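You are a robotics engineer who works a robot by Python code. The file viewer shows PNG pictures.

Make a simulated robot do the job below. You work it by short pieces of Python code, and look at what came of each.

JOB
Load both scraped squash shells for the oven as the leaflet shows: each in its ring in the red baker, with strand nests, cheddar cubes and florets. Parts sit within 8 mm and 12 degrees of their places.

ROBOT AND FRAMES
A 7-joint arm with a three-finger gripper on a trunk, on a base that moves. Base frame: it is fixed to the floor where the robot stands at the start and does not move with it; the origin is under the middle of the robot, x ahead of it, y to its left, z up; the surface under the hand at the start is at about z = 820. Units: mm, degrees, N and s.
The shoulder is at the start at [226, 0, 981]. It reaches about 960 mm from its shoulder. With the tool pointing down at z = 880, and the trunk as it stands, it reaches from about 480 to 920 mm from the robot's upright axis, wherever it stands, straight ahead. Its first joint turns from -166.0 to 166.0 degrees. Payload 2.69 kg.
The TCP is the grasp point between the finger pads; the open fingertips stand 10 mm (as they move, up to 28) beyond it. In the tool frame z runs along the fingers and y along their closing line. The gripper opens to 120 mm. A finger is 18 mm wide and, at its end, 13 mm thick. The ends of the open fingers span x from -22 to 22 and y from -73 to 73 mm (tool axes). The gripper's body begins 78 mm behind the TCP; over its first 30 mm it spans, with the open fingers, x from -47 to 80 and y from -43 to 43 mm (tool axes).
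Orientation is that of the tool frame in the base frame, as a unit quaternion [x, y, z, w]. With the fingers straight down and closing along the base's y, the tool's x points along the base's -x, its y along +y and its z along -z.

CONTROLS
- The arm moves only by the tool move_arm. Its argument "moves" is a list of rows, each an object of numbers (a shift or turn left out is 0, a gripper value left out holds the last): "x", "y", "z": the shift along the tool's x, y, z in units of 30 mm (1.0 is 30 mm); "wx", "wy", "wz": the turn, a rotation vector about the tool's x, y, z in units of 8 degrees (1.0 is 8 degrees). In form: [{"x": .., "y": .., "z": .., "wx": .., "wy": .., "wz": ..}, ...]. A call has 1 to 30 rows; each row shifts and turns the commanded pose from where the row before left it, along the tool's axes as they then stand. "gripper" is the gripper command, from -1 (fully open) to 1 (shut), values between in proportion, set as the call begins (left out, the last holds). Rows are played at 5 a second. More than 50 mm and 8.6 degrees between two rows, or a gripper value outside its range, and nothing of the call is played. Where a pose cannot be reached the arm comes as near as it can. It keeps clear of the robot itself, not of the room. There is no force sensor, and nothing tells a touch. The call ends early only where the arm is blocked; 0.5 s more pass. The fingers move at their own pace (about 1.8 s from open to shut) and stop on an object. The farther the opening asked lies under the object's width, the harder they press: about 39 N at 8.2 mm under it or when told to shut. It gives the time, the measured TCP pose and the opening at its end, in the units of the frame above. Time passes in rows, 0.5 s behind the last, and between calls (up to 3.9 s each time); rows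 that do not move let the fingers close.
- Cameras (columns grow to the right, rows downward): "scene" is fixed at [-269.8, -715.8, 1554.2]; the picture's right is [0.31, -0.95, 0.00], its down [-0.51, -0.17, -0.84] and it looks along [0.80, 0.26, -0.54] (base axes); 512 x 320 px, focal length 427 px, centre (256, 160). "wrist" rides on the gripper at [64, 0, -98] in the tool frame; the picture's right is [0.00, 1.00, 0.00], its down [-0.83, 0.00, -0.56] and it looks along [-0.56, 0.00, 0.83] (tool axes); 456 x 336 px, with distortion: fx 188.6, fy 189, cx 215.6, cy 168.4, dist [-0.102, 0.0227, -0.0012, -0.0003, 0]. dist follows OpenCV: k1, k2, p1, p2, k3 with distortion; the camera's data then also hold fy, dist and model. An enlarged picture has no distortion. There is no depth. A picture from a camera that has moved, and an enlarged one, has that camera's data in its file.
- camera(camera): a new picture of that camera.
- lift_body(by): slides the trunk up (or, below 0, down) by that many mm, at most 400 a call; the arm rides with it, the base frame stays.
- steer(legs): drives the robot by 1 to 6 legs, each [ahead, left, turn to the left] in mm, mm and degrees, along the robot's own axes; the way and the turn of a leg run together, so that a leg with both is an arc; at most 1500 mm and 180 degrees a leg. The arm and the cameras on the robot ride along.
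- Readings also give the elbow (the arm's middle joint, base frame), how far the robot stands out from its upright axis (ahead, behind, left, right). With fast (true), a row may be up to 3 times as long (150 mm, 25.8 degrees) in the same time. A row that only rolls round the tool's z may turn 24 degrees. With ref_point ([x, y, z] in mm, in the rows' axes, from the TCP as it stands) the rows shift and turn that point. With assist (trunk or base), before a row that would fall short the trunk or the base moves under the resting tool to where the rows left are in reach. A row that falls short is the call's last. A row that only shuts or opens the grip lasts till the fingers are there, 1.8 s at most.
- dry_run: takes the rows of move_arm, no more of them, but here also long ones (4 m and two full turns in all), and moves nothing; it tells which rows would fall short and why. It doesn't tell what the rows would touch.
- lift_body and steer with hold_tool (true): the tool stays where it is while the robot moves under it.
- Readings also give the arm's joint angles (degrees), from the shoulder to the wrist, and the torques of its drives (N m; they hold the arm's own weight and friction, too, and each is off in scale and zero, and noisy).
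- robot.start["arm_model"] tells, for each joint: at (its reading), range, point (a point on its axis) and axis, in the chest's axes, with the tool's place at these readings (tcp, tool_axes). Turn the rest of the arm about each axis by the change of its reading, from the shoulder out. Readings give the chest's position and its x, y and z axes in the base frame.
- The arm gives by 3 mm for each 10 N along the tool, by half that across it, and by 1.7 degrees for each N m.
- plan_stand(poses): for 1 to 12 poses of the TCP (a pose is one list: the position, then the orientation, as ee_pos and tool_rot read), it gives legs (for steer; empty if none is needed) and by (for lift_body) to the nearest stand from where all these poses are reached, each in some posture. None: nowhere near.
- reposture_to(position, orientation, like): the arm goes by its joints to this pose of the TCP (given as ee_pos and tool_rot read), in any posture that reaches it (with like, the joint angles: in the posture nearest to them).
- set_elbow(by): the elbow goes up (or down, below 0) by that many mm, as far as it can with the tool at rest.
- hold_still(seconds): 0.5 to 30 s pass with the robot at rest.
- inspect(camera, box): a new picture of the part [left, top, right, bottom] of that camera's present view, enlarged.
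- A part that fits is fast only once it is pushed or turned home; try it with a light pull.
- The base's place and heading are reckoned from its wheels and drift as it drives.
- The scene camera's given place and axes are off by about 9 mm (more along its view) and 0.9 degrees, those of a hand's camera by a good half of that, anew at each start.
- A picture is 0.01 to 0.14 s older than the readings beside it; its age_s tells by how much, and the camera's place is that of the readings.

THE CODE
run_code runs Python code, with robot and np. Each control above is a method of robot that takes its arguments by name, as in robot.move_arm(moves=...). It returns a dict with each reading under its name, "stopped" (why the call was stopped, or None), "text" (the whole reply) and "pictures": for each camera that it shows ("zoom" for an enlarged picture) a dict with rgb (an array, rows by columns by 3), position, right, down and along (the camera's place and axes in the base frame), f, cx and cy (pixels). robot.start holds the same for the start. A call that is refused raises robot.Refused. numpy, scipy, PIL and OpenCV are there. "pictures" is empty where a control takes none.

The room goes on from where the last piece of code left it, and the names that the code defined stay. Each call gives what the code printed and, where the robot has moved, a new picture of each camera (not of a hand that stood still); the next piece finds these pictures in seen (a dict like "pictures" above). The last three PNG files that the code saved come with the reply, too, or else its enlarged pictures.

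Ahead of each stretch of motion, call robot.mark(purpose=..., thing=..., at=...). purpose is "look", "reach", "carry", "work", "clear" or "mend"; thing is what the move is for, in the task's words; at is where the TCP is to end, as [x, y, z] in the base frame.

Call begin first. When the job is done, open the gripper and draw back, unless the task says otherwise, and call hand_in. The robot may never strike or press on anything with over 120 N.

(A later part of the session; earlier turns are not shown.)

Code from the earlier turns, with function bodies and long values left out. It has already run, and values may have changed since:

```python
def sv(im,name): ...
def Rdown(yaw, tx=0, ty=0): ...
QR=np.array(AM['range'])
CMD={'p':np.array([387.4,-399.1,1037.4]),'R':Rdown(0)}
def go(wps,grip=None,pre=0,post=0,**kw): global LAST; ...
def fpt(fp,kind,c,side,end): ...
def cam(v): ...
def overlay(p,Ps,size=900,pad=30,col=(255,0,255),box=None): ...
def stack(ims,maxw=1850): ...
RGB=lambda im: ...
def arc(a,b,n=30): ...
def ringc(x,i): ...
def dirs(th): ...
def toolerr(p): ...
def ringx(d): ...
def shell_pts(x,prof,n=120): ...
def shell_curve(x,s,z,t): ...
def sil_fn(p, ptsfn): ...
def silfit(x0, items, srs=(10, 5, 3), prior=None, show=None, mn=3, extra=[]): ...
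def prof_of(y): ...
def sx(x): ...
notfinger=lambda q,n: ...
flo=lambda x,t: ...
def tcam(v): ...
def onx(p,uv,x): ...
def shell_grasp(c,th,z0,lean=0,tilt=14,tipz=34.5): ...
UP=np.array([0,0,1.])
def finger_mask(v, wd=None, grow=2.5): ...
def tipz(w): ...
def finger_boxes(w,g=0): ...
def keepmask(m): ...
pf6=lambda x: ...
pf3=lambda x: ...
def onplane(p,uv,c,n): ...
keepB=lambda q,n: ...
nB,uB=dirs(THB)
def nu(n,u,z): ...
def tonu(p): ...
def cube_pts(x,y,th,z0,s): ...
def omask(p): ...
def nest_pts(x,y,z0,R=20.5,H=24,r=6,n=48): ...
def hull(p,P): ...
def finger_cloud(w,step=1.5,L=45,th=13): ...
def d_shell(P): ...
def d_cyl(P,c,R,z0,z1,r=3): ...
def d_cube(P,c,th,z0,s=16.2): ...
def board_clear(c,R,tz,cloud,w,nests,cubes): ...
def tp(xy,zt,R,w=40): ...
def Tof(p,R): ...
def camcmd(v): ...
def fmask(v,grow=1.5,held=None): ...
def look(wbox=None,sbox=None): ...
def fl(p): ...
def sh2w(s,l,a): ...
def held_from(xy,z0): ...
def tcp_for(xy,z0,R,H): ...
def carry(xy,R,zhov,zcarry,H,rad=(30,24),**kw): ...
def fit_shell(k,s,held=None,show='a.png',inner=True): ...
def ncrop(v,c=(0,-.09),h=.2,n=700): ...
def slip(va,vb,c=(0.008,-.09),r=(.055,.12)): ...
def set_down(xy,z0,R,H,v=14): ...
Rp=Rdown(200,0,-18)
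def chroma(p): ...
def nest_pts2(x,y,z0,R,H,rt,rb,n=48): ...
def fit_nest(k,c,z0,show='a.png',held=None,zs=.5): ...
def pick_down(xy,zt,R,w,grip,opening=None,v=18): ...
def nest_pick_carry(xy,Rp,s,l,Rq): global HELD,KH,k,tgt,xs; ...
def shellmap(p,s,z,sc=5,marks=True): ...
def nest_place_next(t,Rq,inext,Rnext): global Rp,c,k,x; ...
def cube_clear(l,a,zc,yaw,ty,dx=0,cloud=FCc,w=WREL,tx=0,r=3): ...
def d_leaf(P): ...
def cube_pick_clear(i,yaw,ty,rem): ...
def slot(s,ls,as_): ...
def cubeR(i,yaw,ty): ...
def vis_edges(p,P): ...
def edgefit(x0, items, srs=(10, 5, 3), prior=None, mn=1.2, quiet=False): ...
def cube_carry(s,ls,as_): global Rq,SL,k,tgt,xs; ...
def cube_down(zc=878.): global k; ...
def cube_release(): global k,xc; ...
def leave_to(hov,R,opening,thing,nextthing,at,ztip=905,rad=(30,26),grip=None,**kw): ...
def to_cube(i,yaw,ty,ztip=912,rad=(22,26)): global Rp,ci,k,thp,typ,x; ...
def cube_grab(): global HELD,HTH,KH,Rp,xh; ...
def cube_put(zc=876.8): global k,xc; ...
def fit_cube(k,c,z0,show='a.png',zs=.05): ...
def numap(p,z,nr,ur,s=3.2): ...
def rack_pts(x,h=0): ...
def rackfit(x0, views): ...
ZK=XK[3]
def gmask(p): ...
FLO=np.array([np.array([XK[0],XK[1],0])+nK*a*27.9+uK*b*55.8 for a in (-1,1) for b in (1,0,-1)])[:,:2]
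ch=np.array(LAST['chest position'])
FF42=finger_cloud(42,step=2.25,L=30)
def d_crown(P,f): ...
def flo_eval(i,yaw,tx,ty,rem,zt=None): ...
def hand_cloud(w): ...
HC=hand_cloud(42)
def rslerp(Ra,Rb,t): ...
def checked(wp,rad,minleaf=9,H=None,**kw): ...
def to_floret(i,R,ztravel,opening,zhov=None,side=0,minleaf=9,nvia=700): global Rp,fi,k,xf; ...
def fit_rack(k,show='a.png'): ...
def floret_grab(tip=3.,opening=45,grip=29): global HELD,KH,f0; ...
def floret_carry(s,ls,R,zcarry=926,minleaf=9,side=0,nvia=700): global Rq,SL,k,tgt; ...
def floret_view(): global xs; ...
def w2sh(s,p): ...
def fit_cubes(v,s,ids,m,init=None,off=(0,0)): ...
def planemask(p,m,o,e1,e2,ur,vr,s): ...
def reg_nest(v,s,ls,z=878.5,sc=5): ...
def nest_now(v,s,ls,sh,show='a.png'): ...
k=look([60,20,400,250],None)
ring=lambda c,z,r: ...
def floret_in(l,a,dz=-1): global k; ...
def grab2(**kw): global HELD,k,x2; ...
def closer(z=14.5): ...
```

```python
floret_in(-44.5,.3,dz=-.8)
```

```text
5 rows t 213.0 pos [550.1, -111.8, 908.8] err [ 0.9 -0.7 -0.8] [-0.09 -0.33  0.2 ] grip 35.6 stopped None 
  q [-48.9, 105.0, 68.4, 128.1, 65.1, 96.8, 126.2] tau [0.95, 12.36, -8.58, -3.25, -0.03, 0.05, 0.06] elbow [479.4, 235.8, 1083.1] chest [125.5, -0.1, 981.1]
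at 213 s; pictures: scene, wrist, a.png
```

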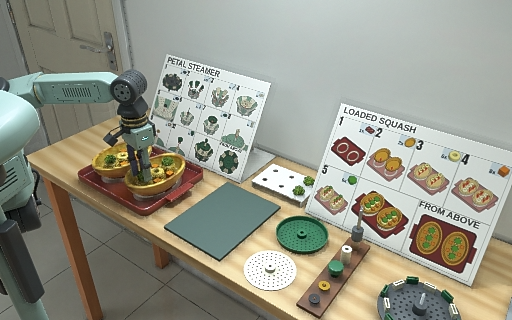

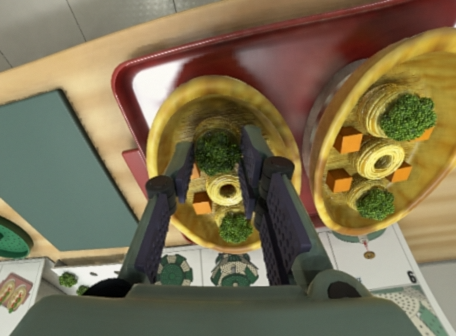

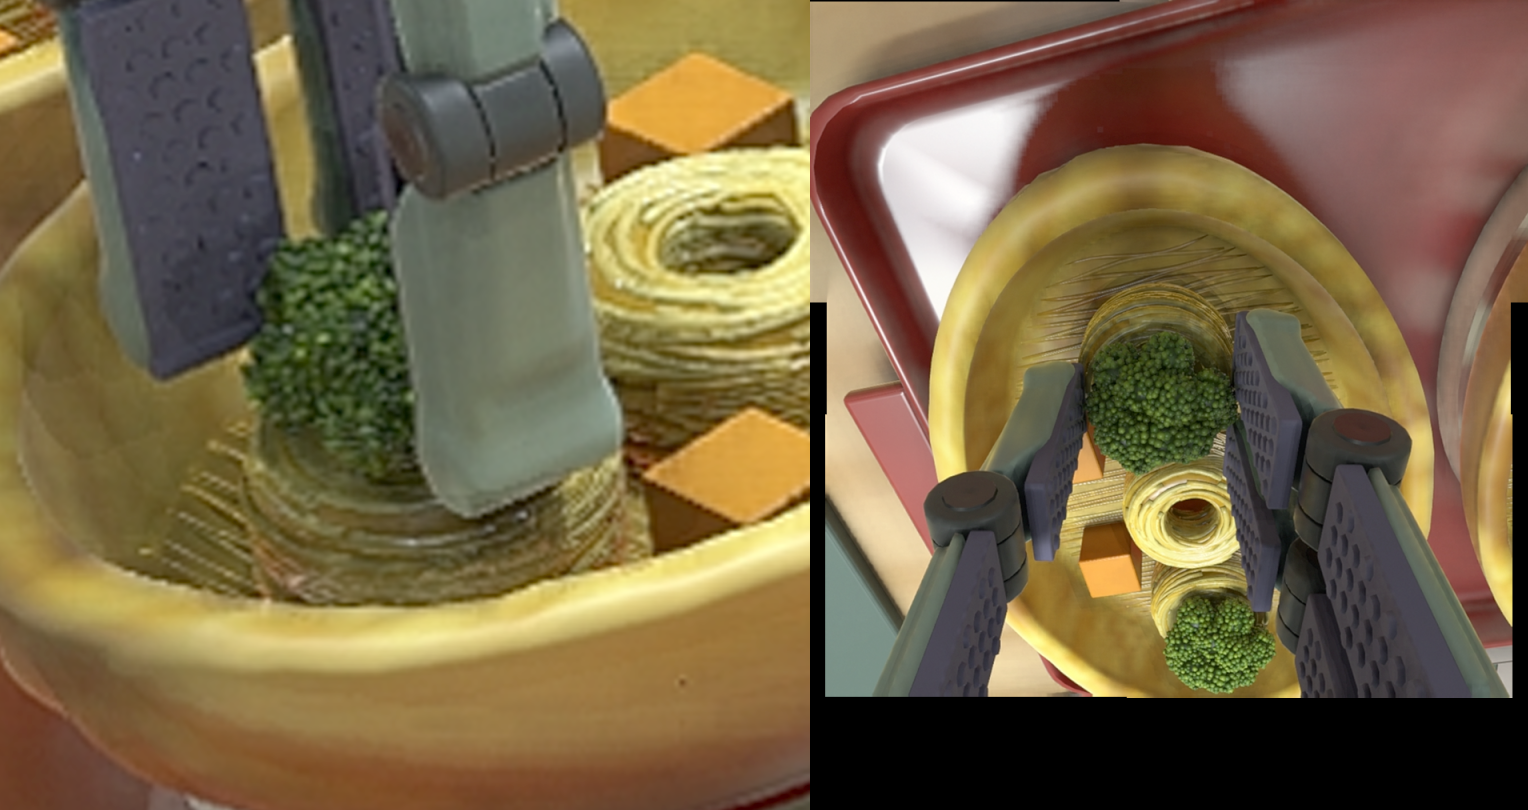

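```python
print(ch, LAST['chest'] if 'chest' in LAST else [k_ for k_ in LAST])
def quick(i,yaw,tx,ty,rem):
    R=Rdown(yaw,tx,ty); P=FF42@R.T-R[:,2]*tipz(42); zt=ZK+1.8-P[:,2].min(); P=P+[*FLO[i],zt]; p=tp(FLO[i],zt,R,42)
    dn=min([d_crown(P,FLO[j]).min() for j in rem if j!=i]+[30])
    return zt-ZK,dn,min(d_leaf(HC[::2]@R.T+p+UP*h) for h in (0,25))
for i,rem in ((2,[5]),(5,[]),(5,[2]),(2,[])):
    out=[]
    for yaw in (-62,-50,-40,-30,-17,-5,10,28,50,73,85):
        for tilt in (5,8):
            for az in (0,30,60):   # lean of the hand's top toward +u (0) and toward me (90)
                d=np.cos(np.radians(az))*uB-np.sin(np.radians(az))*nB
                rv=np.cross(UP,d)*tilt; t=Rdown(yaw).T@rv
                out.append((yaw,round(t[0],1),round(t[1],1),az,*np.round(quick(i,yaw,t[0],t[1],rem),1)))
    out.sort(key=lambda o:-min(o[5],o[6])+.6*o[4]); print(i,rem)
    for o in out[:8]: print('   ',[float(x) for x in o])
```

```text
[1.267e+02 1.000e-01 9.813e+02] ['stopped', 'text', 't', 'ee_pos', 'tool_rot', 'grip_width', 'joint angles', 'joint torques', 'elbow', "joints allow a turn about the tool's z of", 'trunk travel left (down, up)', 'robot x, y, heading', 'stands out', 'chest position', 'chest axes', 'pictures']
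2 [5]
    [-40.0, 1.0, -7.9, 60.0, 5.4, 10.9, 11.1]
    [-40.0, 4.8, -6.4, 30.0, 7.1, 10.8, 11.3]
    [-40.0, 3.0, -4.0, 30.0, 5.1, 10.8, 9.5]
    [28.0, 7.7, 2.1, 30.0, 7.2, 12.6, 10.7]
    [-40.0, 7.4, -3.1, 0.0, 7.4, 10.7, 11.4]
    [28.0, 5.6, 5.7, 0.0, 7.3, 12.3, 10.3]
    [-40.0, 0.6, -5.0, 60.0, 4.1, 10.9, 8.2]
    [-17.0, 8.0, 0.0, 0.0, 6.5, 21.2, 9.5]
5 []
    [-62.0, 5.7, -5.6, 0.0, 7.3, 30.0, 10.6]
    [28.0, 5.6, 5.7, 0.0, 7.3, 30.0, 10.6]
    [-17.0, 8.0, 0.0, 0.0, 6.5, 30.0, 9.9]
    [-62.0, 2.1, -7.7, 30.0, 6.0, 30.0, 9.2]
    [28.0, 7.7, 2.1, 30.0, 7.2, 30.0, 9.3]
    [-40.0, 7.4, -3.1, 0.0, 7.4, 30.0, 9.1]
    [-17.0, 6.9, -4.0, 30.0, 7.4, 30.0, 9.0]
    [-17.0, 5.0, 0.0, 0.0, 4.8, 30.0, 7.4]
5 [2]
    [-62.0, 5.7, -5.6, 0.0, 7.3, 11.9, 10.6]
    [-17.0, 8.0, 0.0, 0.0, 6.5, 21.6, 9.9]
    [-62.0, 2.1, -7.7, 30.0, 6.0, 11.3, 9.2]
    [-40.0, 7.4, -3.1, 0.0, 7.4, 23.5, 9.1]
    [-17.0, 6.9, -4.0, 30.0, 7.4, 21.5, 9.0]
    [-17.0, 5.0, 0.0, 0.0, 4.8, 21.6, 7.4]
    [-50.0, 6.7, -4.3, 0.0, 7.4, 18.8, 8.9]
    [10.0, 7.1, 3.6, 0.0, 7.4, 9.4, 8.9]
2 []
    [73.0, 4.3, 2.5, 60.0, 5.3, 30.0, 23.8]
    [73.0, 2.5, 4.3, 30.0, 4.9, 30.0, 23.0]
    [73.0, 4.0, 6.9, 30.0, 6.8, 30.0, 23.9]
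    [73.0, 6.9, 4.0, 60.0, 7.4, 30.0, 23.8]
    [73.0, -0.0, 8.0, 0.0, 4.9, 30.0, 20.2]
    [73.0, -0.0, 5.0, 0.0, 3.7, 30.0, 18.1]
    [50.0, 3.1, 7.4, 0.0, 6.5, 30.0, 18.2]
    [-62.0, -1.3, -4.8, 60.0, 3.3, 30.0, 15.4]
at 213 s; pictures: none, as the robot has not moved
```

```python
print(QR.T)
for i,rem,c in ((2,[5],(-40,1,-7)),(2,[5],(-35,1,-7)),(2,[5],(-17,6,-2)),(5,[],(-17,6.5,-5)),(5,[],(-17,5,-3)),(5,[],(-17,5,-5)),(5,[],(-35,5,-6)),(5,[],(-55,2,-8)),(5,[],(28,7.7,2.1)),(5,[],(-107,0,-6)),(5,[],(-107,-3,-6)),(2,[5],(-107,0,-4)),(2,[],(73,0,3))):
    print(i,c,{k_:(float(v) if np.isscalar(v) else v) for k_,v in flo_eval(i,*c,rem).items()})
```

```text
[[-164.  -66. -147.    2. -164. -115. -172.]
 [ 164.  124.  147.  147.  164.  115.  172.]]
2 (-40, 1, -7) {'tip': 5.1, 'nb': 10.9, 'leaf': [9, 11, 13], 'q4': (59, 56), 'q7': 141.0, 'e': 0.0}
2 (-35, 1, -7) {'tip': 5.1, 'nb': 12.8, 'leaf': [6, 11, 11], 'q4': (59, 56), 'q7': 136.0, 'e': 0.0}
2 (-17, 6, -2) {'tip': 6.1, 'nb': 21.1, 'leaf': [7, 8, 12], 'q4': (55, 52), 'q7': 121.0, 'e': 0.0}
5 (-17, 6.5, -5) {'tip': 7.6, 'nb': 30.0, 'leaf': [8, 8, 8], 'q4': (36, 31), 'q7': 132.0, 'e': 0.0}
5 (-17, 5, -3) {'tip': 5.9, 'nb': 30.0, 'leaf': [7, 7, 7], 'q4': (26, 16), 'q7': 137.0, 'e': 0.0}
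5 (-17, 5, -5) {'tip': 6.7, 'nb': 30.0, 'leaf': [7, 7, 7], 'q4': (34, 28), 'q7': 133.0, 'e': 0.0}
5 (-35, 5, -6) {'tip': 7.1, 'nb': 30.0, 'leaf': [7, 7, 7], 'q4': (34, 28), 'q7': 151.0, 'e': 0.0}
5 (-55, 2, -8) {'tip': 6.0, 'nb': 30.0, 'leaf': [7, 7, 7], 'q4': (37, 33), 'q7': 170.0, 'e': 0.7}
5 (28, 7.7, 2.1) {'tip': 7.2, 'nb': 30.0, 'leaf': [9, 9, 9], 'q4': (34, 28), 'q7': 89.0, 'e': 0.0}
5 (-107, 0, -6) {'tip': 4.1, 'nb': 30.0, 'leaf': [10, 10, 10], 'q4': (11, 11), 'q7': -124.0, 'e': 6.8}
5 (-107, -3, -6) {'tip': 4.5, 'nb': 30.0, 'leaf': [10, 10, 10], 'q4': (29, 21), 'q7': -133.0, 'e': 0.0}
2 (-107, 0, -4) {'tip': 3.3, 'nb': 3.6, 'leaf': [17, 24, 24], 'q4': (49, 46), 'q7': -146.0, 'e': 0.0}
2 (73, 0, 3) {'tip': 3.0, 'nb': 30.0, 'leaf': [14, 25, 26], 'q4': (48, 45), 'q7': 34.0, 'e': 0.0}
at 213 s; pictures: none, as the robot has not moved
```

```python
to_floret(2,Rdown(-40,1.5,-7),921,41,side=6,zhov=ZK+42,nvia=690)
```

```text
n,u,z: [(557, 55, 893), (559, 49, 916), (572, 16, 921), (587, -21, 921), (602, -59, 921), (616, -96, 921), (631, -134, 921), (646, -172, 921), (661, -210, 921), (679, -247, 920), (705, -277, 917), (743, -290, 910), (774, -291, 903), (790, -291, 892), (792, -291, 884)]
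leaflet clearance 17.1
1 rows t 213.6 pos [550.1, -111.9, 908.9] err [ 0.9 -0.8 -0.7] [-0.09 -0.33 -0.27] grip 41.2 stopped None 
  q [-48.9, 104.9, 68.4, 128.1, 65.2, 96.9, 126.7] tau [1.47, 12.7, -8.34, -3.48, -0.18, 0.07, 0.08] elbow [479.4, 235.8, 1083.1] chest [125.5, -0.1, 981.1]
15 rows t 217.1 pos [668.8, -507.7, 912.7] err [-0.6  0.6  0.5] [ 0.01 -0.02  0.04] grip 41.2 stopped None 
  q [19.1, 105.8, 88.9, 57.4, 80.3, 92.9, 142.6] tau [1.06, 24.08, -8.51, -1.12, 0.03, -0.18, -0.01] elbow [540.1, -144.5, 1080.1] chest [125.5, -0.0, 981.3]
fit [ 0.33 -1.81 -1.18] n [69, 70, 22, 61] med [0.06, 0.1, 1.97, 0.1]
crown centroid off (n,u) 0.9 -0.2 R 17.1
at 217 s; pictures: scene, wrist, a.png
```

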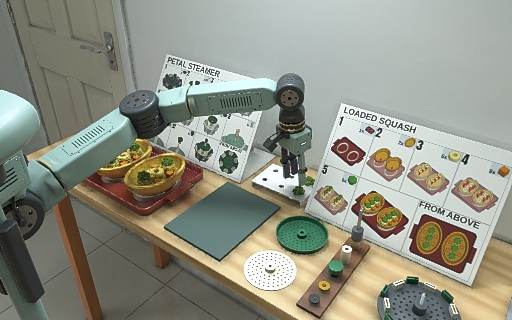

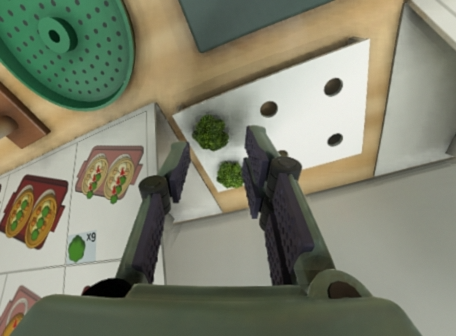

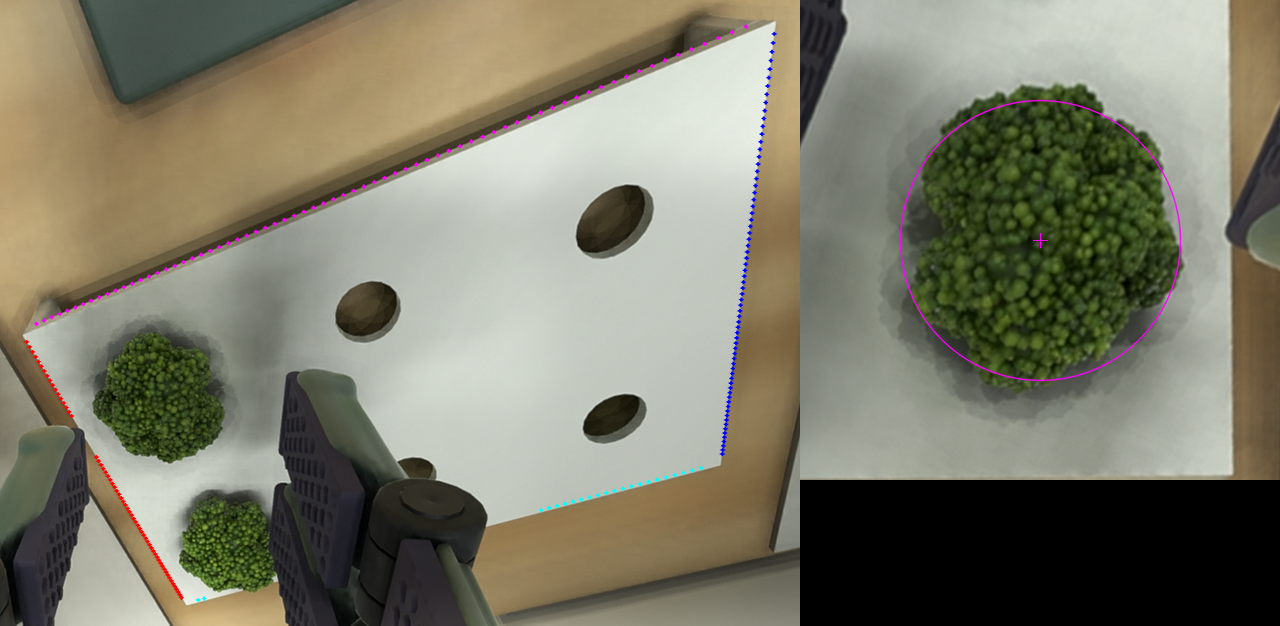

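```python
kk=look([0,40,260,300],[260,110,350,215]); p=camcmd('w'+kk); sk=cam('s'+kk)
h=np.arange(0,200,6.); E=np.array([nu(752.5+hh*np.tan(np.radians(29.6)),-343,825+hh) for hh in h]); B=np.array([nu(752.5,u_,825) for u_ in np.arange(-343,-420,-6.)])
sv(stack([overlay(p,[E[:22]+xf,B+xf],size=900),overlay(sk,[E,B],size=900)]),'a.png')
for w_ in (41,45):
    hc=hand_cloud(w_); pz=tp(FLO[2],ZK+4.5,Rp,35); print(w_,[round(d_leaf(hc@Rp.T+pz+UP*h_),1) for h_ in (0,10,20,30)])
    P=finger_cloud(w_)@Rp.T+pz; print('low',round(P[:,2].min()-ZK,1),'nb',d_crown(P,FLO[5]).min().round(1))
```

```text
41 [np.float64(8.9), np.float64(11.6), np.float64(11.6), np.float64(11.6)]
low 1.0 nb 10.9
45 [np.float64(8.6), np.float64(9.7), np.float64(9.7), np.float64(9.7)]
low 1.2 nb 10.9
at 217 s; pictures: a.png
```

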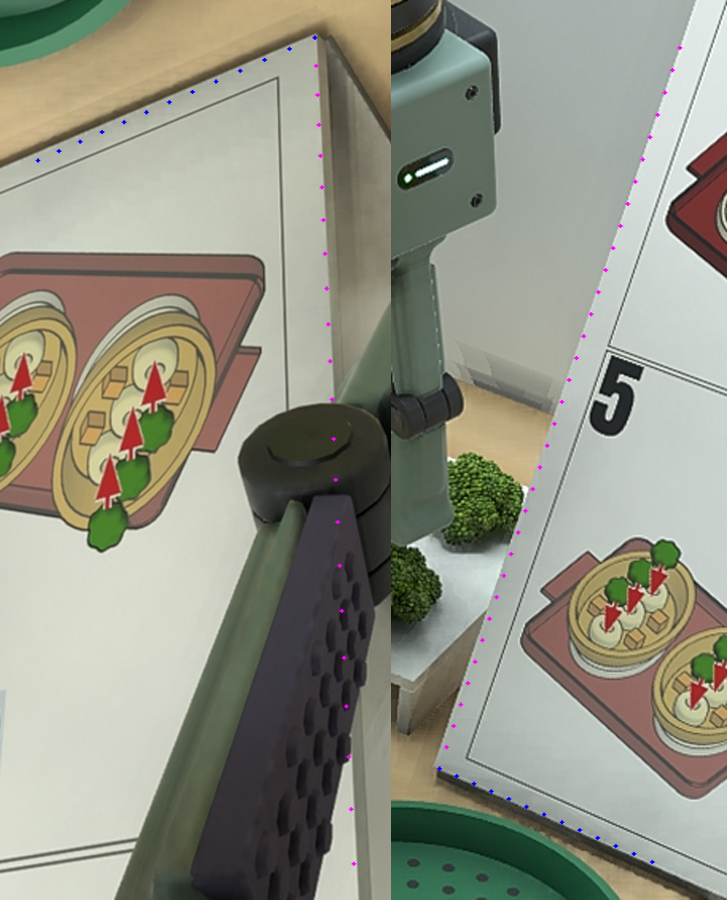

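```python
xf[:2]+=nB[:2]*.5
H=grab2(tip=4.8,opening=44.6)
```

```text
5 rows t 218.5 pos [669.1, -517.1, 874.2] err [ 0.7 -1.1  0.3] [ 0.01 -0.02  0.04] grip 44.2 stopped None 
  q [19.6, 102.9, 90.6, 58.3, 81.9, 89.9, 141.7] tau [1.35, 23.78, -8.51, -1.25, 0.1, -0.19, 0.08] elbow [545.2, -152.6, 1062.2] chest [125.5, -0.1, 981.3]
1 rows t 219.6 pos [669.1, -517.1, 874.0] err [ 0.7 -1.1  0.1] [ 0.01 -0.02  0.04] grip 35.6 stopped None 
  q [19.6, 102.9, 90.6, 58.3, 81.9, 89.9, 141.7] tau [1.56, 24.03, -8.61, -1.57, 0.04, -0.07, 0.05] elbow [545.2, -152.6, 1062.2] chest [125.5, -0.1, 981.3]
fit [ 0.66 -1.12 -1.58] n [66, 46, 24, 46] med [0.26, 0.27, 0.51, 0.07]
crown centroid off (n,u) -0.1 -0.4 R 17.3
HELD planned [ 0.6  0.1 32.9] measured [ 1.3  0.7 33.2]
at 220 s; pictures: scene, wrist, e.png, a.png
```

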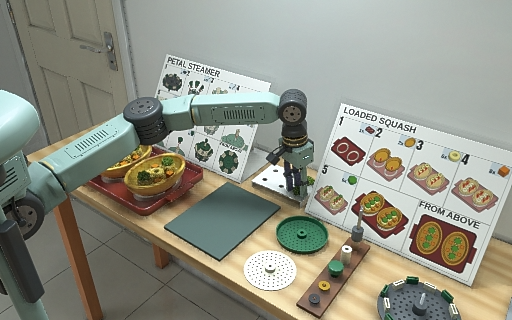

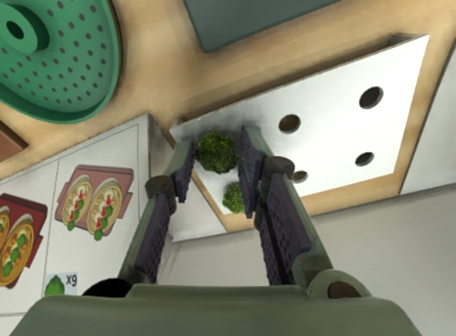

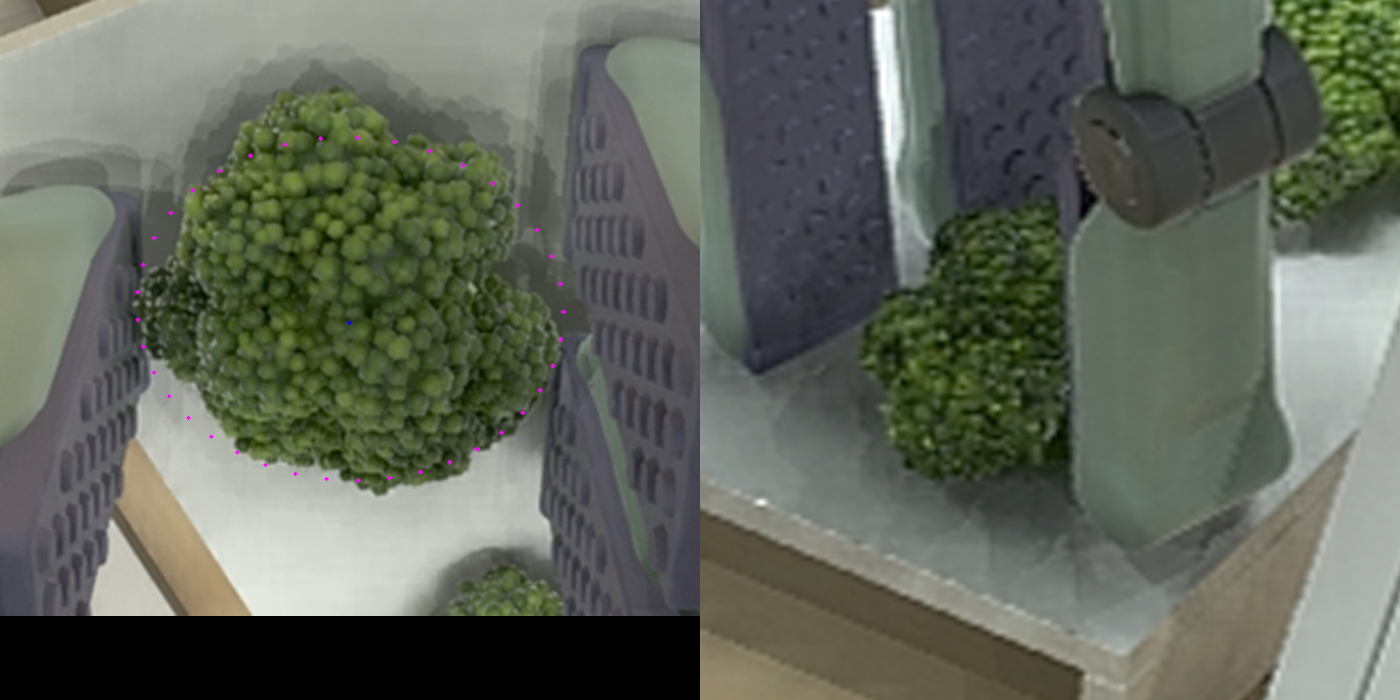

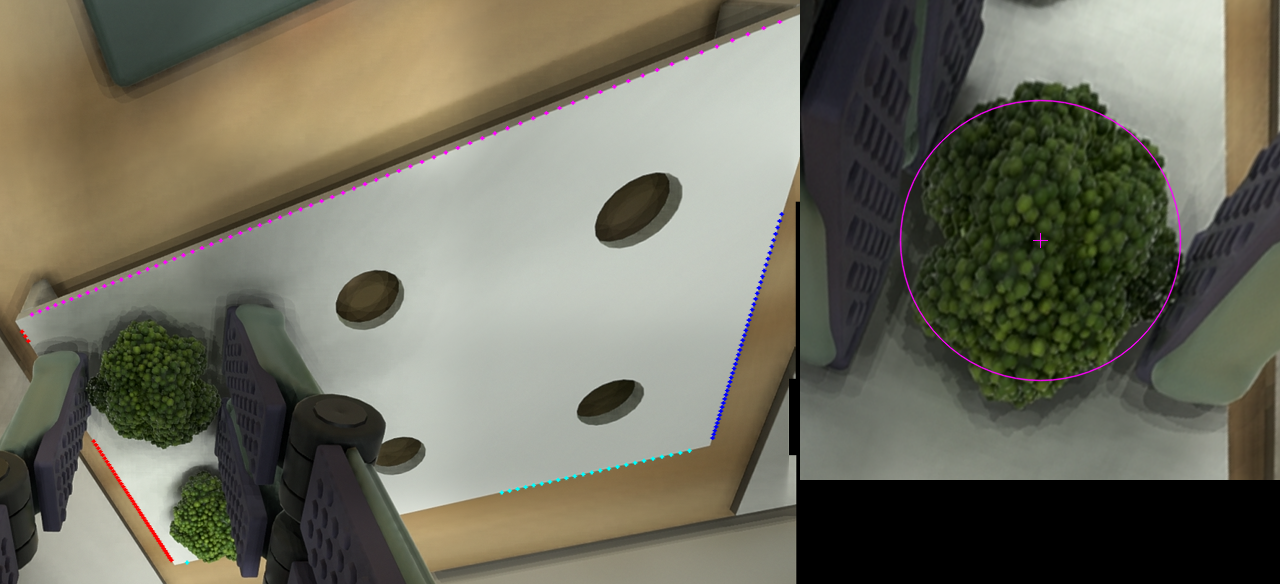

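```python
HELD=np.array([1.5,.3,33.1])
floret_carry('L',0,Rdown(-17.4,1.5,-7),zcarry=932,side=8,nvia=700,minleaf=7)
for ls in (0,): print(ls,reg_nest('w'+k,'L',ls))
closer()
```

```text
n,u,z: [(792, -298, 850), (792, -297, 868), (783, -290, 892), (751, -285, 909), (717, -270, 924), (696, -235, 930), (684, -195, 931), (676, -155, 932), (667, -114, 932), (659, -73, 932), (650, -33, 932), (642, 7, 932), (633, 48, 932), (624, 88, 932), (616, 129, 932), (609, 164, 932), (603, 190, 929), (602, 196, 914), (602, 196, 906)]
leaflet clearance 6.6
Traceback (most recent call last):
  File "code112", line 2, in <module>
    floret_carry('L',0,Rdown(-17.4,1.5,-7),zcarry=932,side=8,nvia=700,minleaf=7)
    ~~~~~~~~~~~~^^^^^^^^^^^^^^^^^^^^^^^^^^^^^^^^^^^^^^^^^^^^^^^^^^^^^^^^^^^^^^^^
  File "code84", line 10, in floret_carry
    checked(wp,rad,minleaf,H=HELD,v0=.22,acc=.22)
    ~~~~~~~^^^^^^^^^^^^^^^^^^^^^^^^^^^^^^^^^^^^^^
  File "code82", line 8, in checked
    print('leaflet clearance',round(min(dl),1)); assert min(dl)>minleaf
                                                        ^^^^^^^^^^^^^^^
AssertionError
at 220 s; pictures: none, as the robot has not moved
```

```python
now=d_leaf(HC@CMD['R'].T+CMD['p']); print('now',round(now,1),[round(d_leaf(HC@CMD['R'].T+CMD['p']+UP*h_),1) for h_ in (5,10,24)])
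assert now<7
floret_carry('L',0,Rdown(-17.4,1.5,-7),zcarry=932,side=8,nvia=700,minleaf=now-.2)
for ls in (0,): print(ls,reg_nest('w'+k,'L',ls))
closer()
```

```text
now 6.6 [np.float64(8.8), np.float64(9.5), np.float64(9.5)]
n,u,z: [(792, -298, 850), (792, -297, 868), (783, -290, 892), (751, -285, 909), (717, -270, 924), (696, -235, 930), (684, -195, 931), (676, -155, 932), (667, -114, 932), (659, -73, 932), (650, -33, 932), (642, 7, 932), (633, 48, 932), (624, 88, 932), (616, 129, 932), (609, 164, 932), (603, 190, 929), (602, 196, 914), (602, 196, 906)]
leaflet clearance 6.6
19 rows t 223.8 pos [632.6, 12.5, 938.6] err [ 1.2  0.1 -0.6] [-0.21 -0.05 -0.25] grip 35.6 stopped None 
  q [-65.6, 101.3, 65.7, 119.1, 71.2, 98.4, 139.5] tau [1.7, 13.91, -9.37, -2.88, -0.04, -0.19, 0.09] elbow [399.2, 307.6, 1064.5] chest [125.5, 0.2, 980.8]
fit [633.918, 12.243, 828.557, -17.008] n [81] med [1.01]
shell offset [0.6 1.4]
0 (np.float64(0.832091330996672), 0.4, 1.0, np.float64(256.08000000000004))
Traceback (most recent call last):
  File "code113", line 5, in <module>
    closer()
    ~~~~~~^^
  File "code100", line 6, in closer
    sv(gam(overlay(sk,[ring(o,o[2]-z,5.2),ring(tgt,ZN-2.5,7.5),np.array([[*o[:2],z] for z in np.arange(860,925,2.)]),hull(sk,nest_pts2(tgt[0],tgt[1],ZF,20.4,25,9.8,4.7))],size=1000,pad=20),.8),'c.png')
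                       ~~~~^^^^^^^^^^^^^^
  File "code95", line 5, in <lambda>
    t=np.linspace(0,2*np.pi,24); ring=lambda c,z,r:np.c_[c[0]+r*np.cos(t),c[1]+r*np.sin(t),np.full(24,z)]
                                                   ~~~~~^^^^^^^^^^^^^^^^^^^^^^^^^^^^^^^^^^^^^^^^^^^^^^^^^
ValueError: all the input array dimensions except for the concatenation axis must match exactly, but along dimension 0, the array at index 0 has size 3 and the array at index 2 has size 24
at 224 s; pictures: scene, wrist, a.png
```

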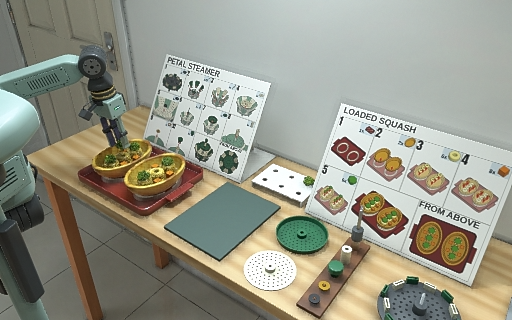

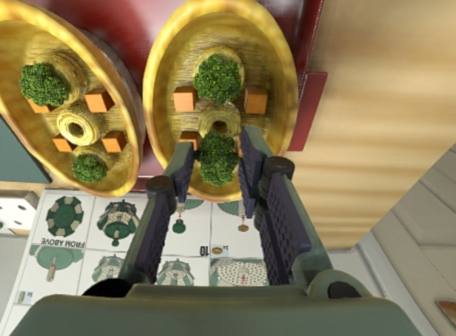

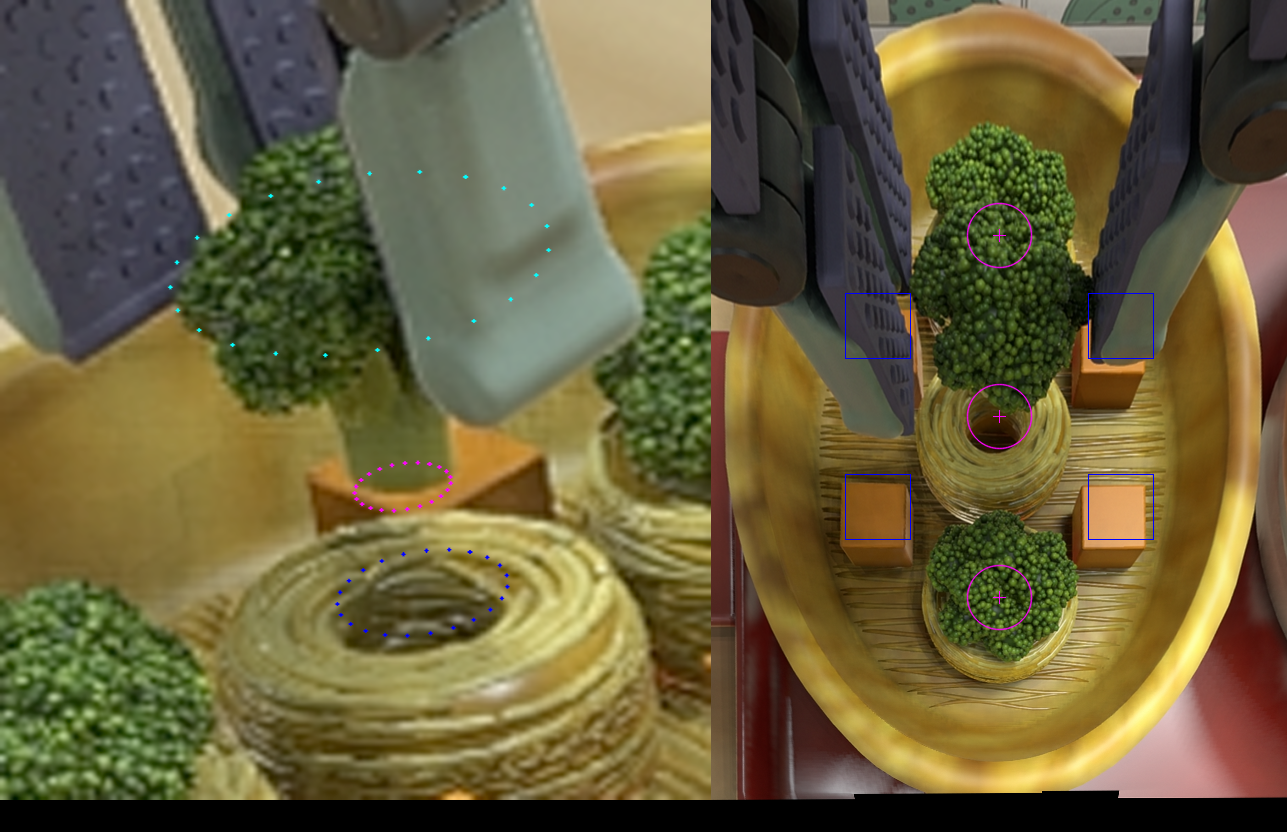

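```python
def ring(c,z,r):
    t_=np.linspace(0,2*np.pi,24); return np.c_[c[0]+r*np.cos(t_),c[1]+r*np.sin(t_),np.full(24,z)]
floret_in(0.,.8,dz=-.6)
```

```text
5 rows t 225.1 pos [632.4, 11.6, 910.6] err [ 1.1 -1.3 -1. ] [-0.21 -0.05 -0.25] grip 35.6 stopped None 
  q [-66.0, 99.3, 68.5, 121.2, 74.0, 96.6, 139.1] tau [1.0, 14.02, -9.48, -1.81, 0.02, -0.22, 0.04] elbow [397.7, 310.1, 1050.7] chest [125.5, 0.2, 980.8]
at 225 s; pictures: scene, wrist, a.png
```

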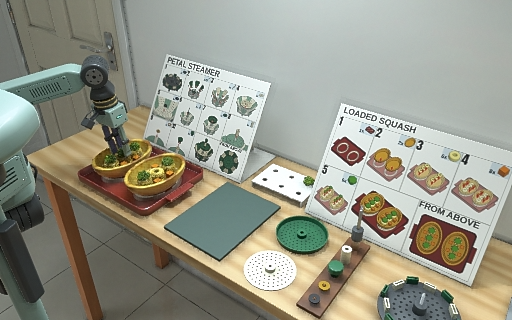

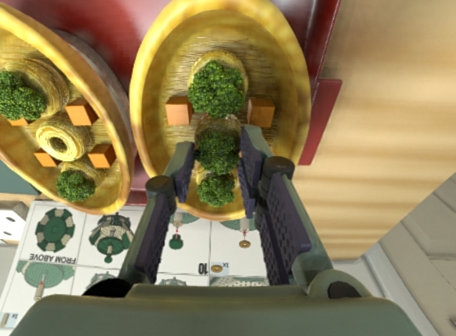

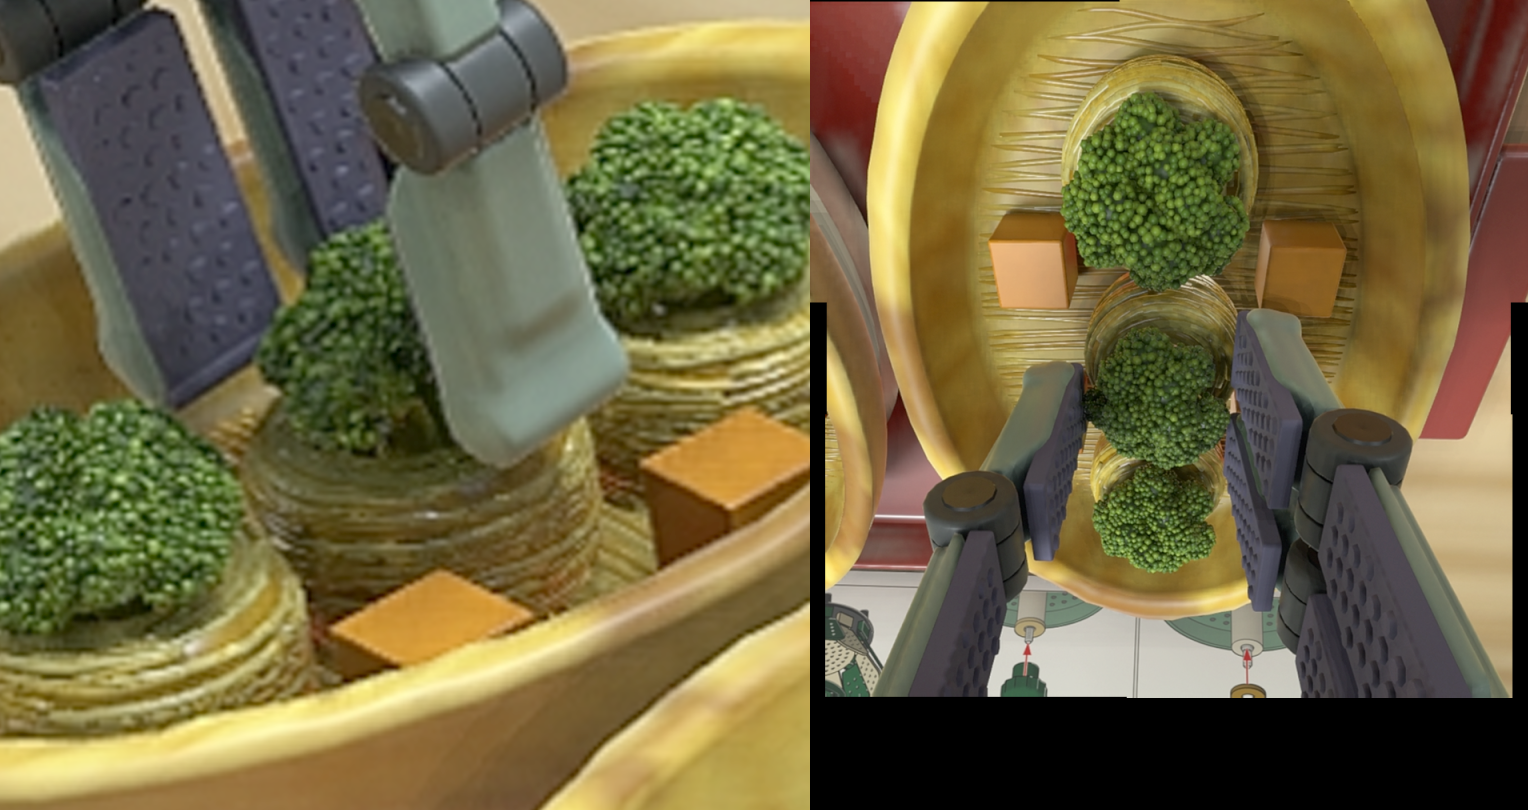

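```python
fi=5; Rp=Rdown(-17.1,5.5,-5); p0=CMD['p'].copy(); R0=CMD['R'].copy()
hov=tp(FLO[5]+uB[:2]*5,ZK+42,Rp,43); a=p0+UP*(926-(p0+R0[:,2]*28)[2]); n1,u1=tonu(hov)
via=nu(690,u1+22,a[2]); b=np.r_[hov[:2]+uB[:2]*4-nB[:2]*3,hov[2]+16]
wp=[(a,R0),(via,rslerp(R0,Rp,.9)),(b,Rp),(hov,Rp)]; rad=[20,90,22]
checked(wp,rad,10)
robot.mark(purpose='clear',thing='floret',at=fl(a)); go([],grip=43,post=1)
robot.mark(purpose='reach',thing='floret',at=fl(tp(FLO[5],ZK+5.6,Rp,36)))
go(wp,rad=rad)
k=look([60,20,400,250],[80,125,200,205])
xf=fit_rack(k)
kk=look([0,40,260,300],[260,100,350,215]); p=camcmd('w'+kk); sk=cam('s'+kk)
sv(stack([overlay(p,[E[:22]+xf,B+xf],size=900),overlay(sk,[E,B],size=900)]),'b.png')
hc=hand_cloud(43); pz=tp(FLO[5],ZK+5.6,Rp,35); print([round(d_leaf(hc@Rp.T+pz+UP*h_),1) for h_ in (0,10,20,30)])
P=finger_cloud(43)@Rp.T+pz; print('low',round(P[:,2].min()-ZK,1))
```

```text
n,u,z: [(603, 197, 895), (603, 193, 919), (610, 159, 925), (617, 120, 925), (625, 80, 925), (632, 41, 925), (640, 1, 925), (648, -38, 925), (655, -77, 925), (663, -117, 925), (670, -156, 925), (679, -196, 925), (694, -233, 924), (722, -262, 920), (758, -277, 914), (798, -282, 908), (829, -285, 902), (845, -289, 891), (847, -291, 884)]
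leaflet clearance 12.4
1 rows t 226.2 pos [632.3, 11.6, 910.7] err [ 1.  -1.3 -0.9] [-0.21 -0.05 -0.14] grip 42.6 stopped None 
  q [-66.0, 99.3, 68.5, 121.2, 74.0, 96.6, 139.1] tau [1.31, 14.06, -9.62, -2.56, 0.02, -0.16, 0.0] elbow [397.7, 310.1, 1050.7] chest [125.5, 0.2, 980.8]
19 rows t 230.5 pos [722.5, -526.5, 913.2] err [-0.7 -1.8  1.1] [-0.14 -0.09  0.05] grip 42.6 stopped None 
  q [30.6, 104.0, 90.1, 29.7, 82.3, 94.6, 136.2] tau [0.69, 26.49, -4.94, -0.67, -0.04, -0.2, 0.04] elbow [511.6, -207.3, 1066.5] chest [126.1, -0.4, 979.0]
fit [ 1.42 -0.14 -2.27] n [70, 68, 39, 62] med [1.22, 0.36, 0.34, 0.36]
crown centroid off (n,u) -0.1 -0.3 R 16.9
[np.float64(6.9), np.float64(6.9), np.float64(6.9), np.float64(6.9)]
low 0.6
at 230 s; pictures: scene, wrist, a.png, b.png
```

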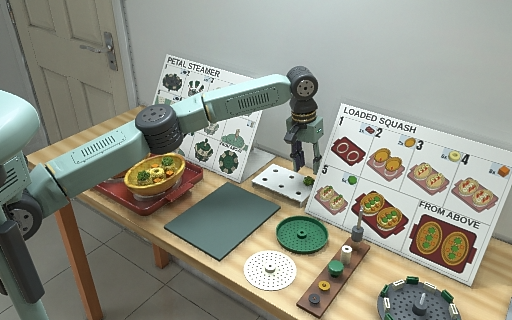

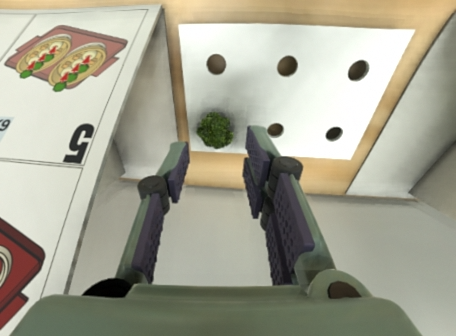

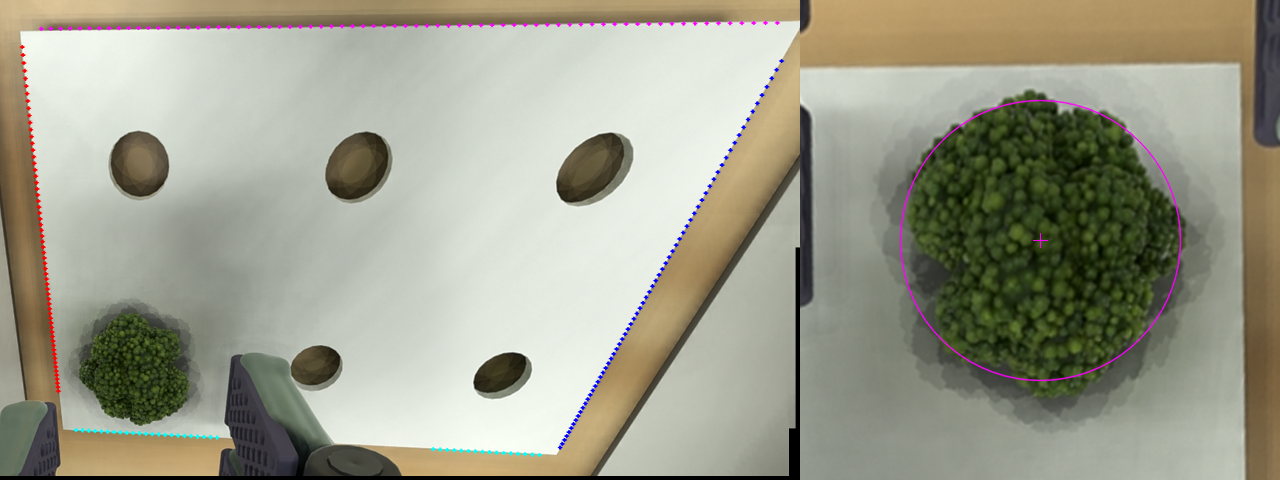

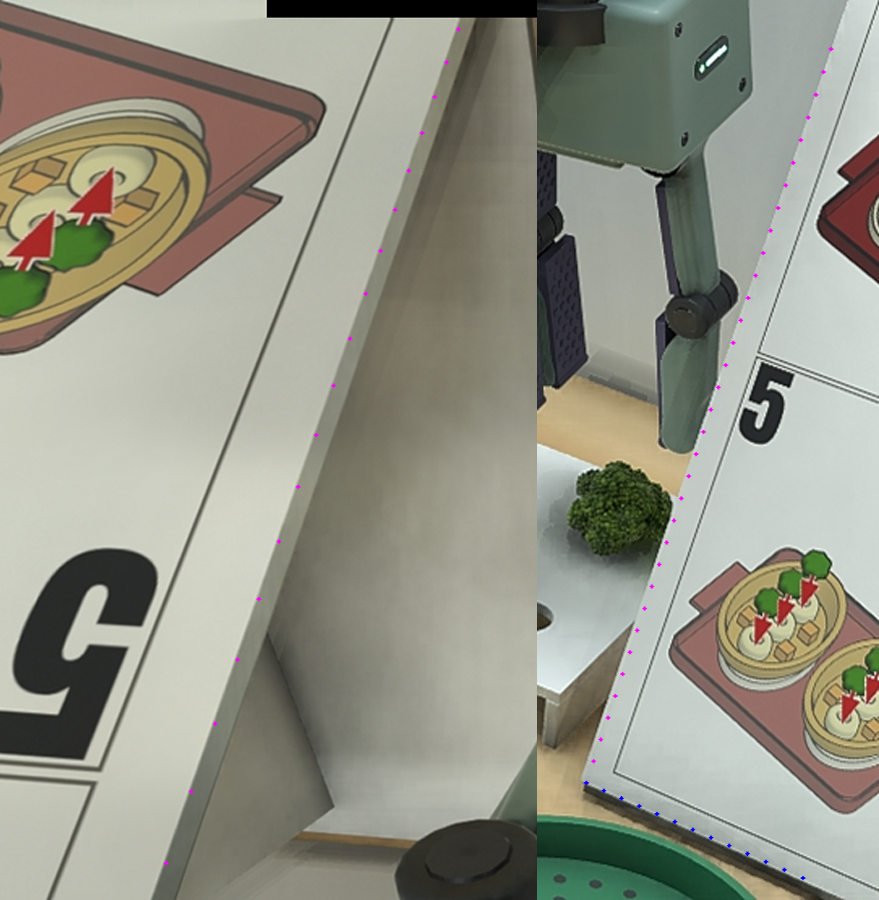

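```python
xf[:2]-=np.array([.5,.5]); xf[2]=-1.6
H=grab2(tip=5.8,opening=None)
```

```text
5 rows t 232.0 pos [722.2, -529.7, 874.3] err [-0.4  0.4 -0.2] [-0.04 -0.24 -0.17] grip 42.6 stopped None 
  q [28.6, 101.2, 90.7, 34.4, 83.0, 91.2, 133.7] tau [1.34, 26.34, -5.82, -0.79, -0.16, -0.07, 0.1] elbow [518.0, -200.7, 1048.7] chest [126.1, -0.4, 979.0]
1 rows t 232.7 pos [722.2, -529.7, 874.2] err [-0.4  0.4 -0.3] [-0.04 -0.24 -0.17] grip 35.7 stopped None 
  q [28.6, 101.1, 90.7, 34.5, 83.0, 91.2, 133.7] tau [1.48, 26.3, -5.78, -0.69, -0.14, -0.19, 0.05] elbow [518.0, -200.7, 1048.7] chest [126.1, -0.4, 979.0]
fit [-0.49 -0.97 -1.58] n [55, 34, 22, 48] med [0.85, 0.07, 2.74, 0.4]
crown centroid off (n,u) 1.5 0.4 R 17.0
HELD planned [ 0.5  0.6 33.8] measured [ 1.7 -0.2 33.8]
at 233 s; pictures: scene, wrist, e.png, a.png
```

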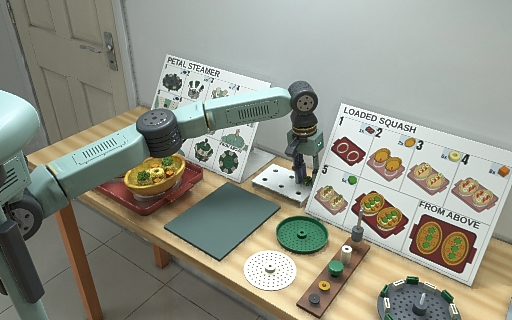

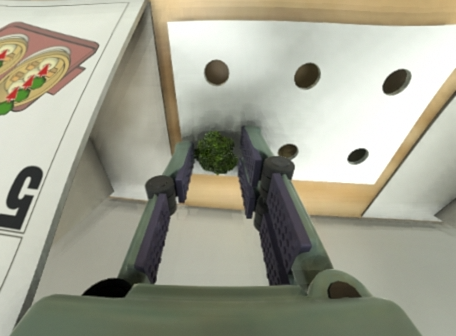

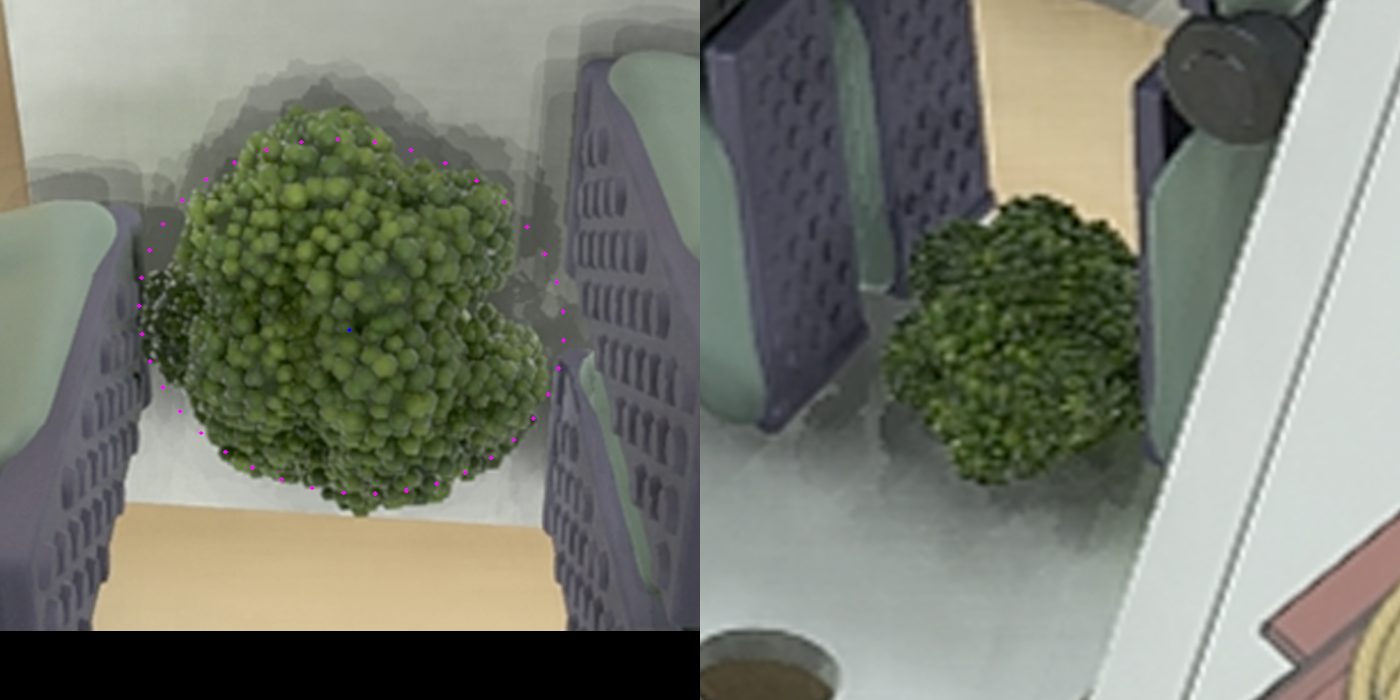

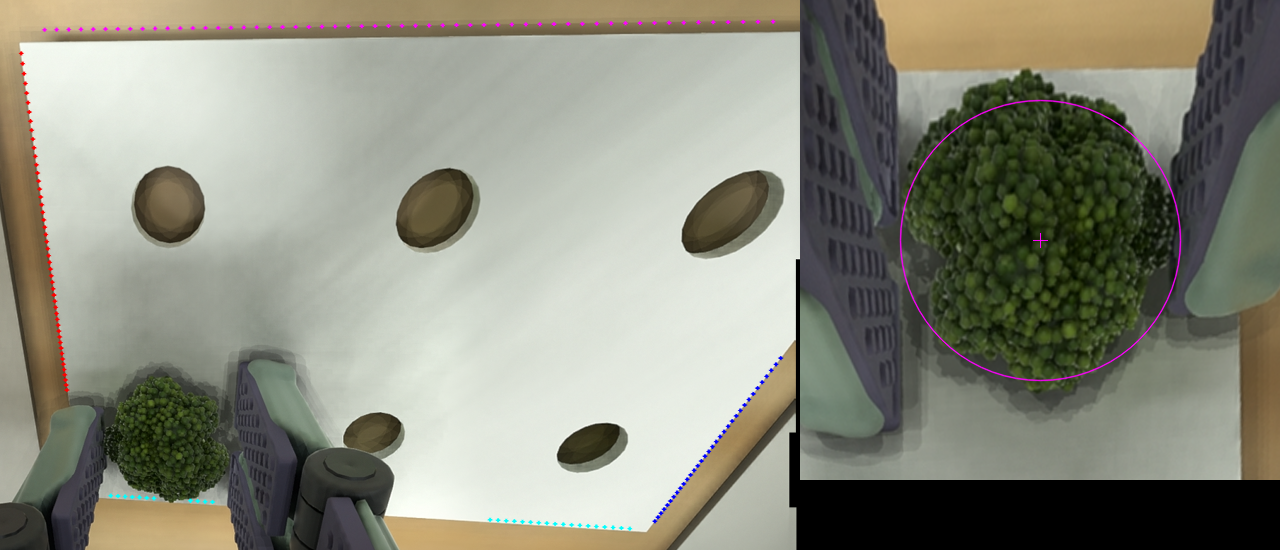

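```python
HELD=np.array([.6,.5,33.8])
now=d_leaf(HC@CMD['R'].T+CMD['p']); print('now',round(now,1))
floret_carry('R',0,Rdown(-17.1,5.5,-5),zcarry=931,side=9,nvia=700,minleaf=now-.5)
print(reg_nest('w'+k,'R',0))
closer()
```

```text
now 7.0
n,u,z: [(848, -297, 849), (848, -296, 867), (839, -288, 891), (806, -285, 903), (766, -282, 913), (729, -269, 922), (700, -242, 928), (681, -205, 930), (669, -166, 930), (657, -127, 930), (646, -88, 931), (634, -49, 931), (623, -10, 931), (613, 23, 931), (605, 48, 928), (603, 55, 914), (603, 55, 906)]
leaflet clearance 7.0
17 rows t 236.4 pos [592.6, -121.7, 939.2] err [ 0.7 -0.4 -0.6] [ 0.11 -0.03 -0.18] grip 35.7 stopped None 
  q [-48.3, 102.1, 64.7, 121.7, 67.8, 97.0, 118.4] tau [1.52, 13.98, -9.29, -3.02, -0.05, -0.18, 0.0] elbow [480.5, 238.1, 1069.9] chest [126.9, -0.5, 980.5]
fit [591.587, -124.53, 827.589, -16.589] n [79] med [1.04]
shell offset [-0.  -0.1]
(np.float64(0.8223990418018632), -0.6, 0.6, np.float64(242.04000000000002))
at 236 s; pictures: scene, wrist, a.png, c.png
```

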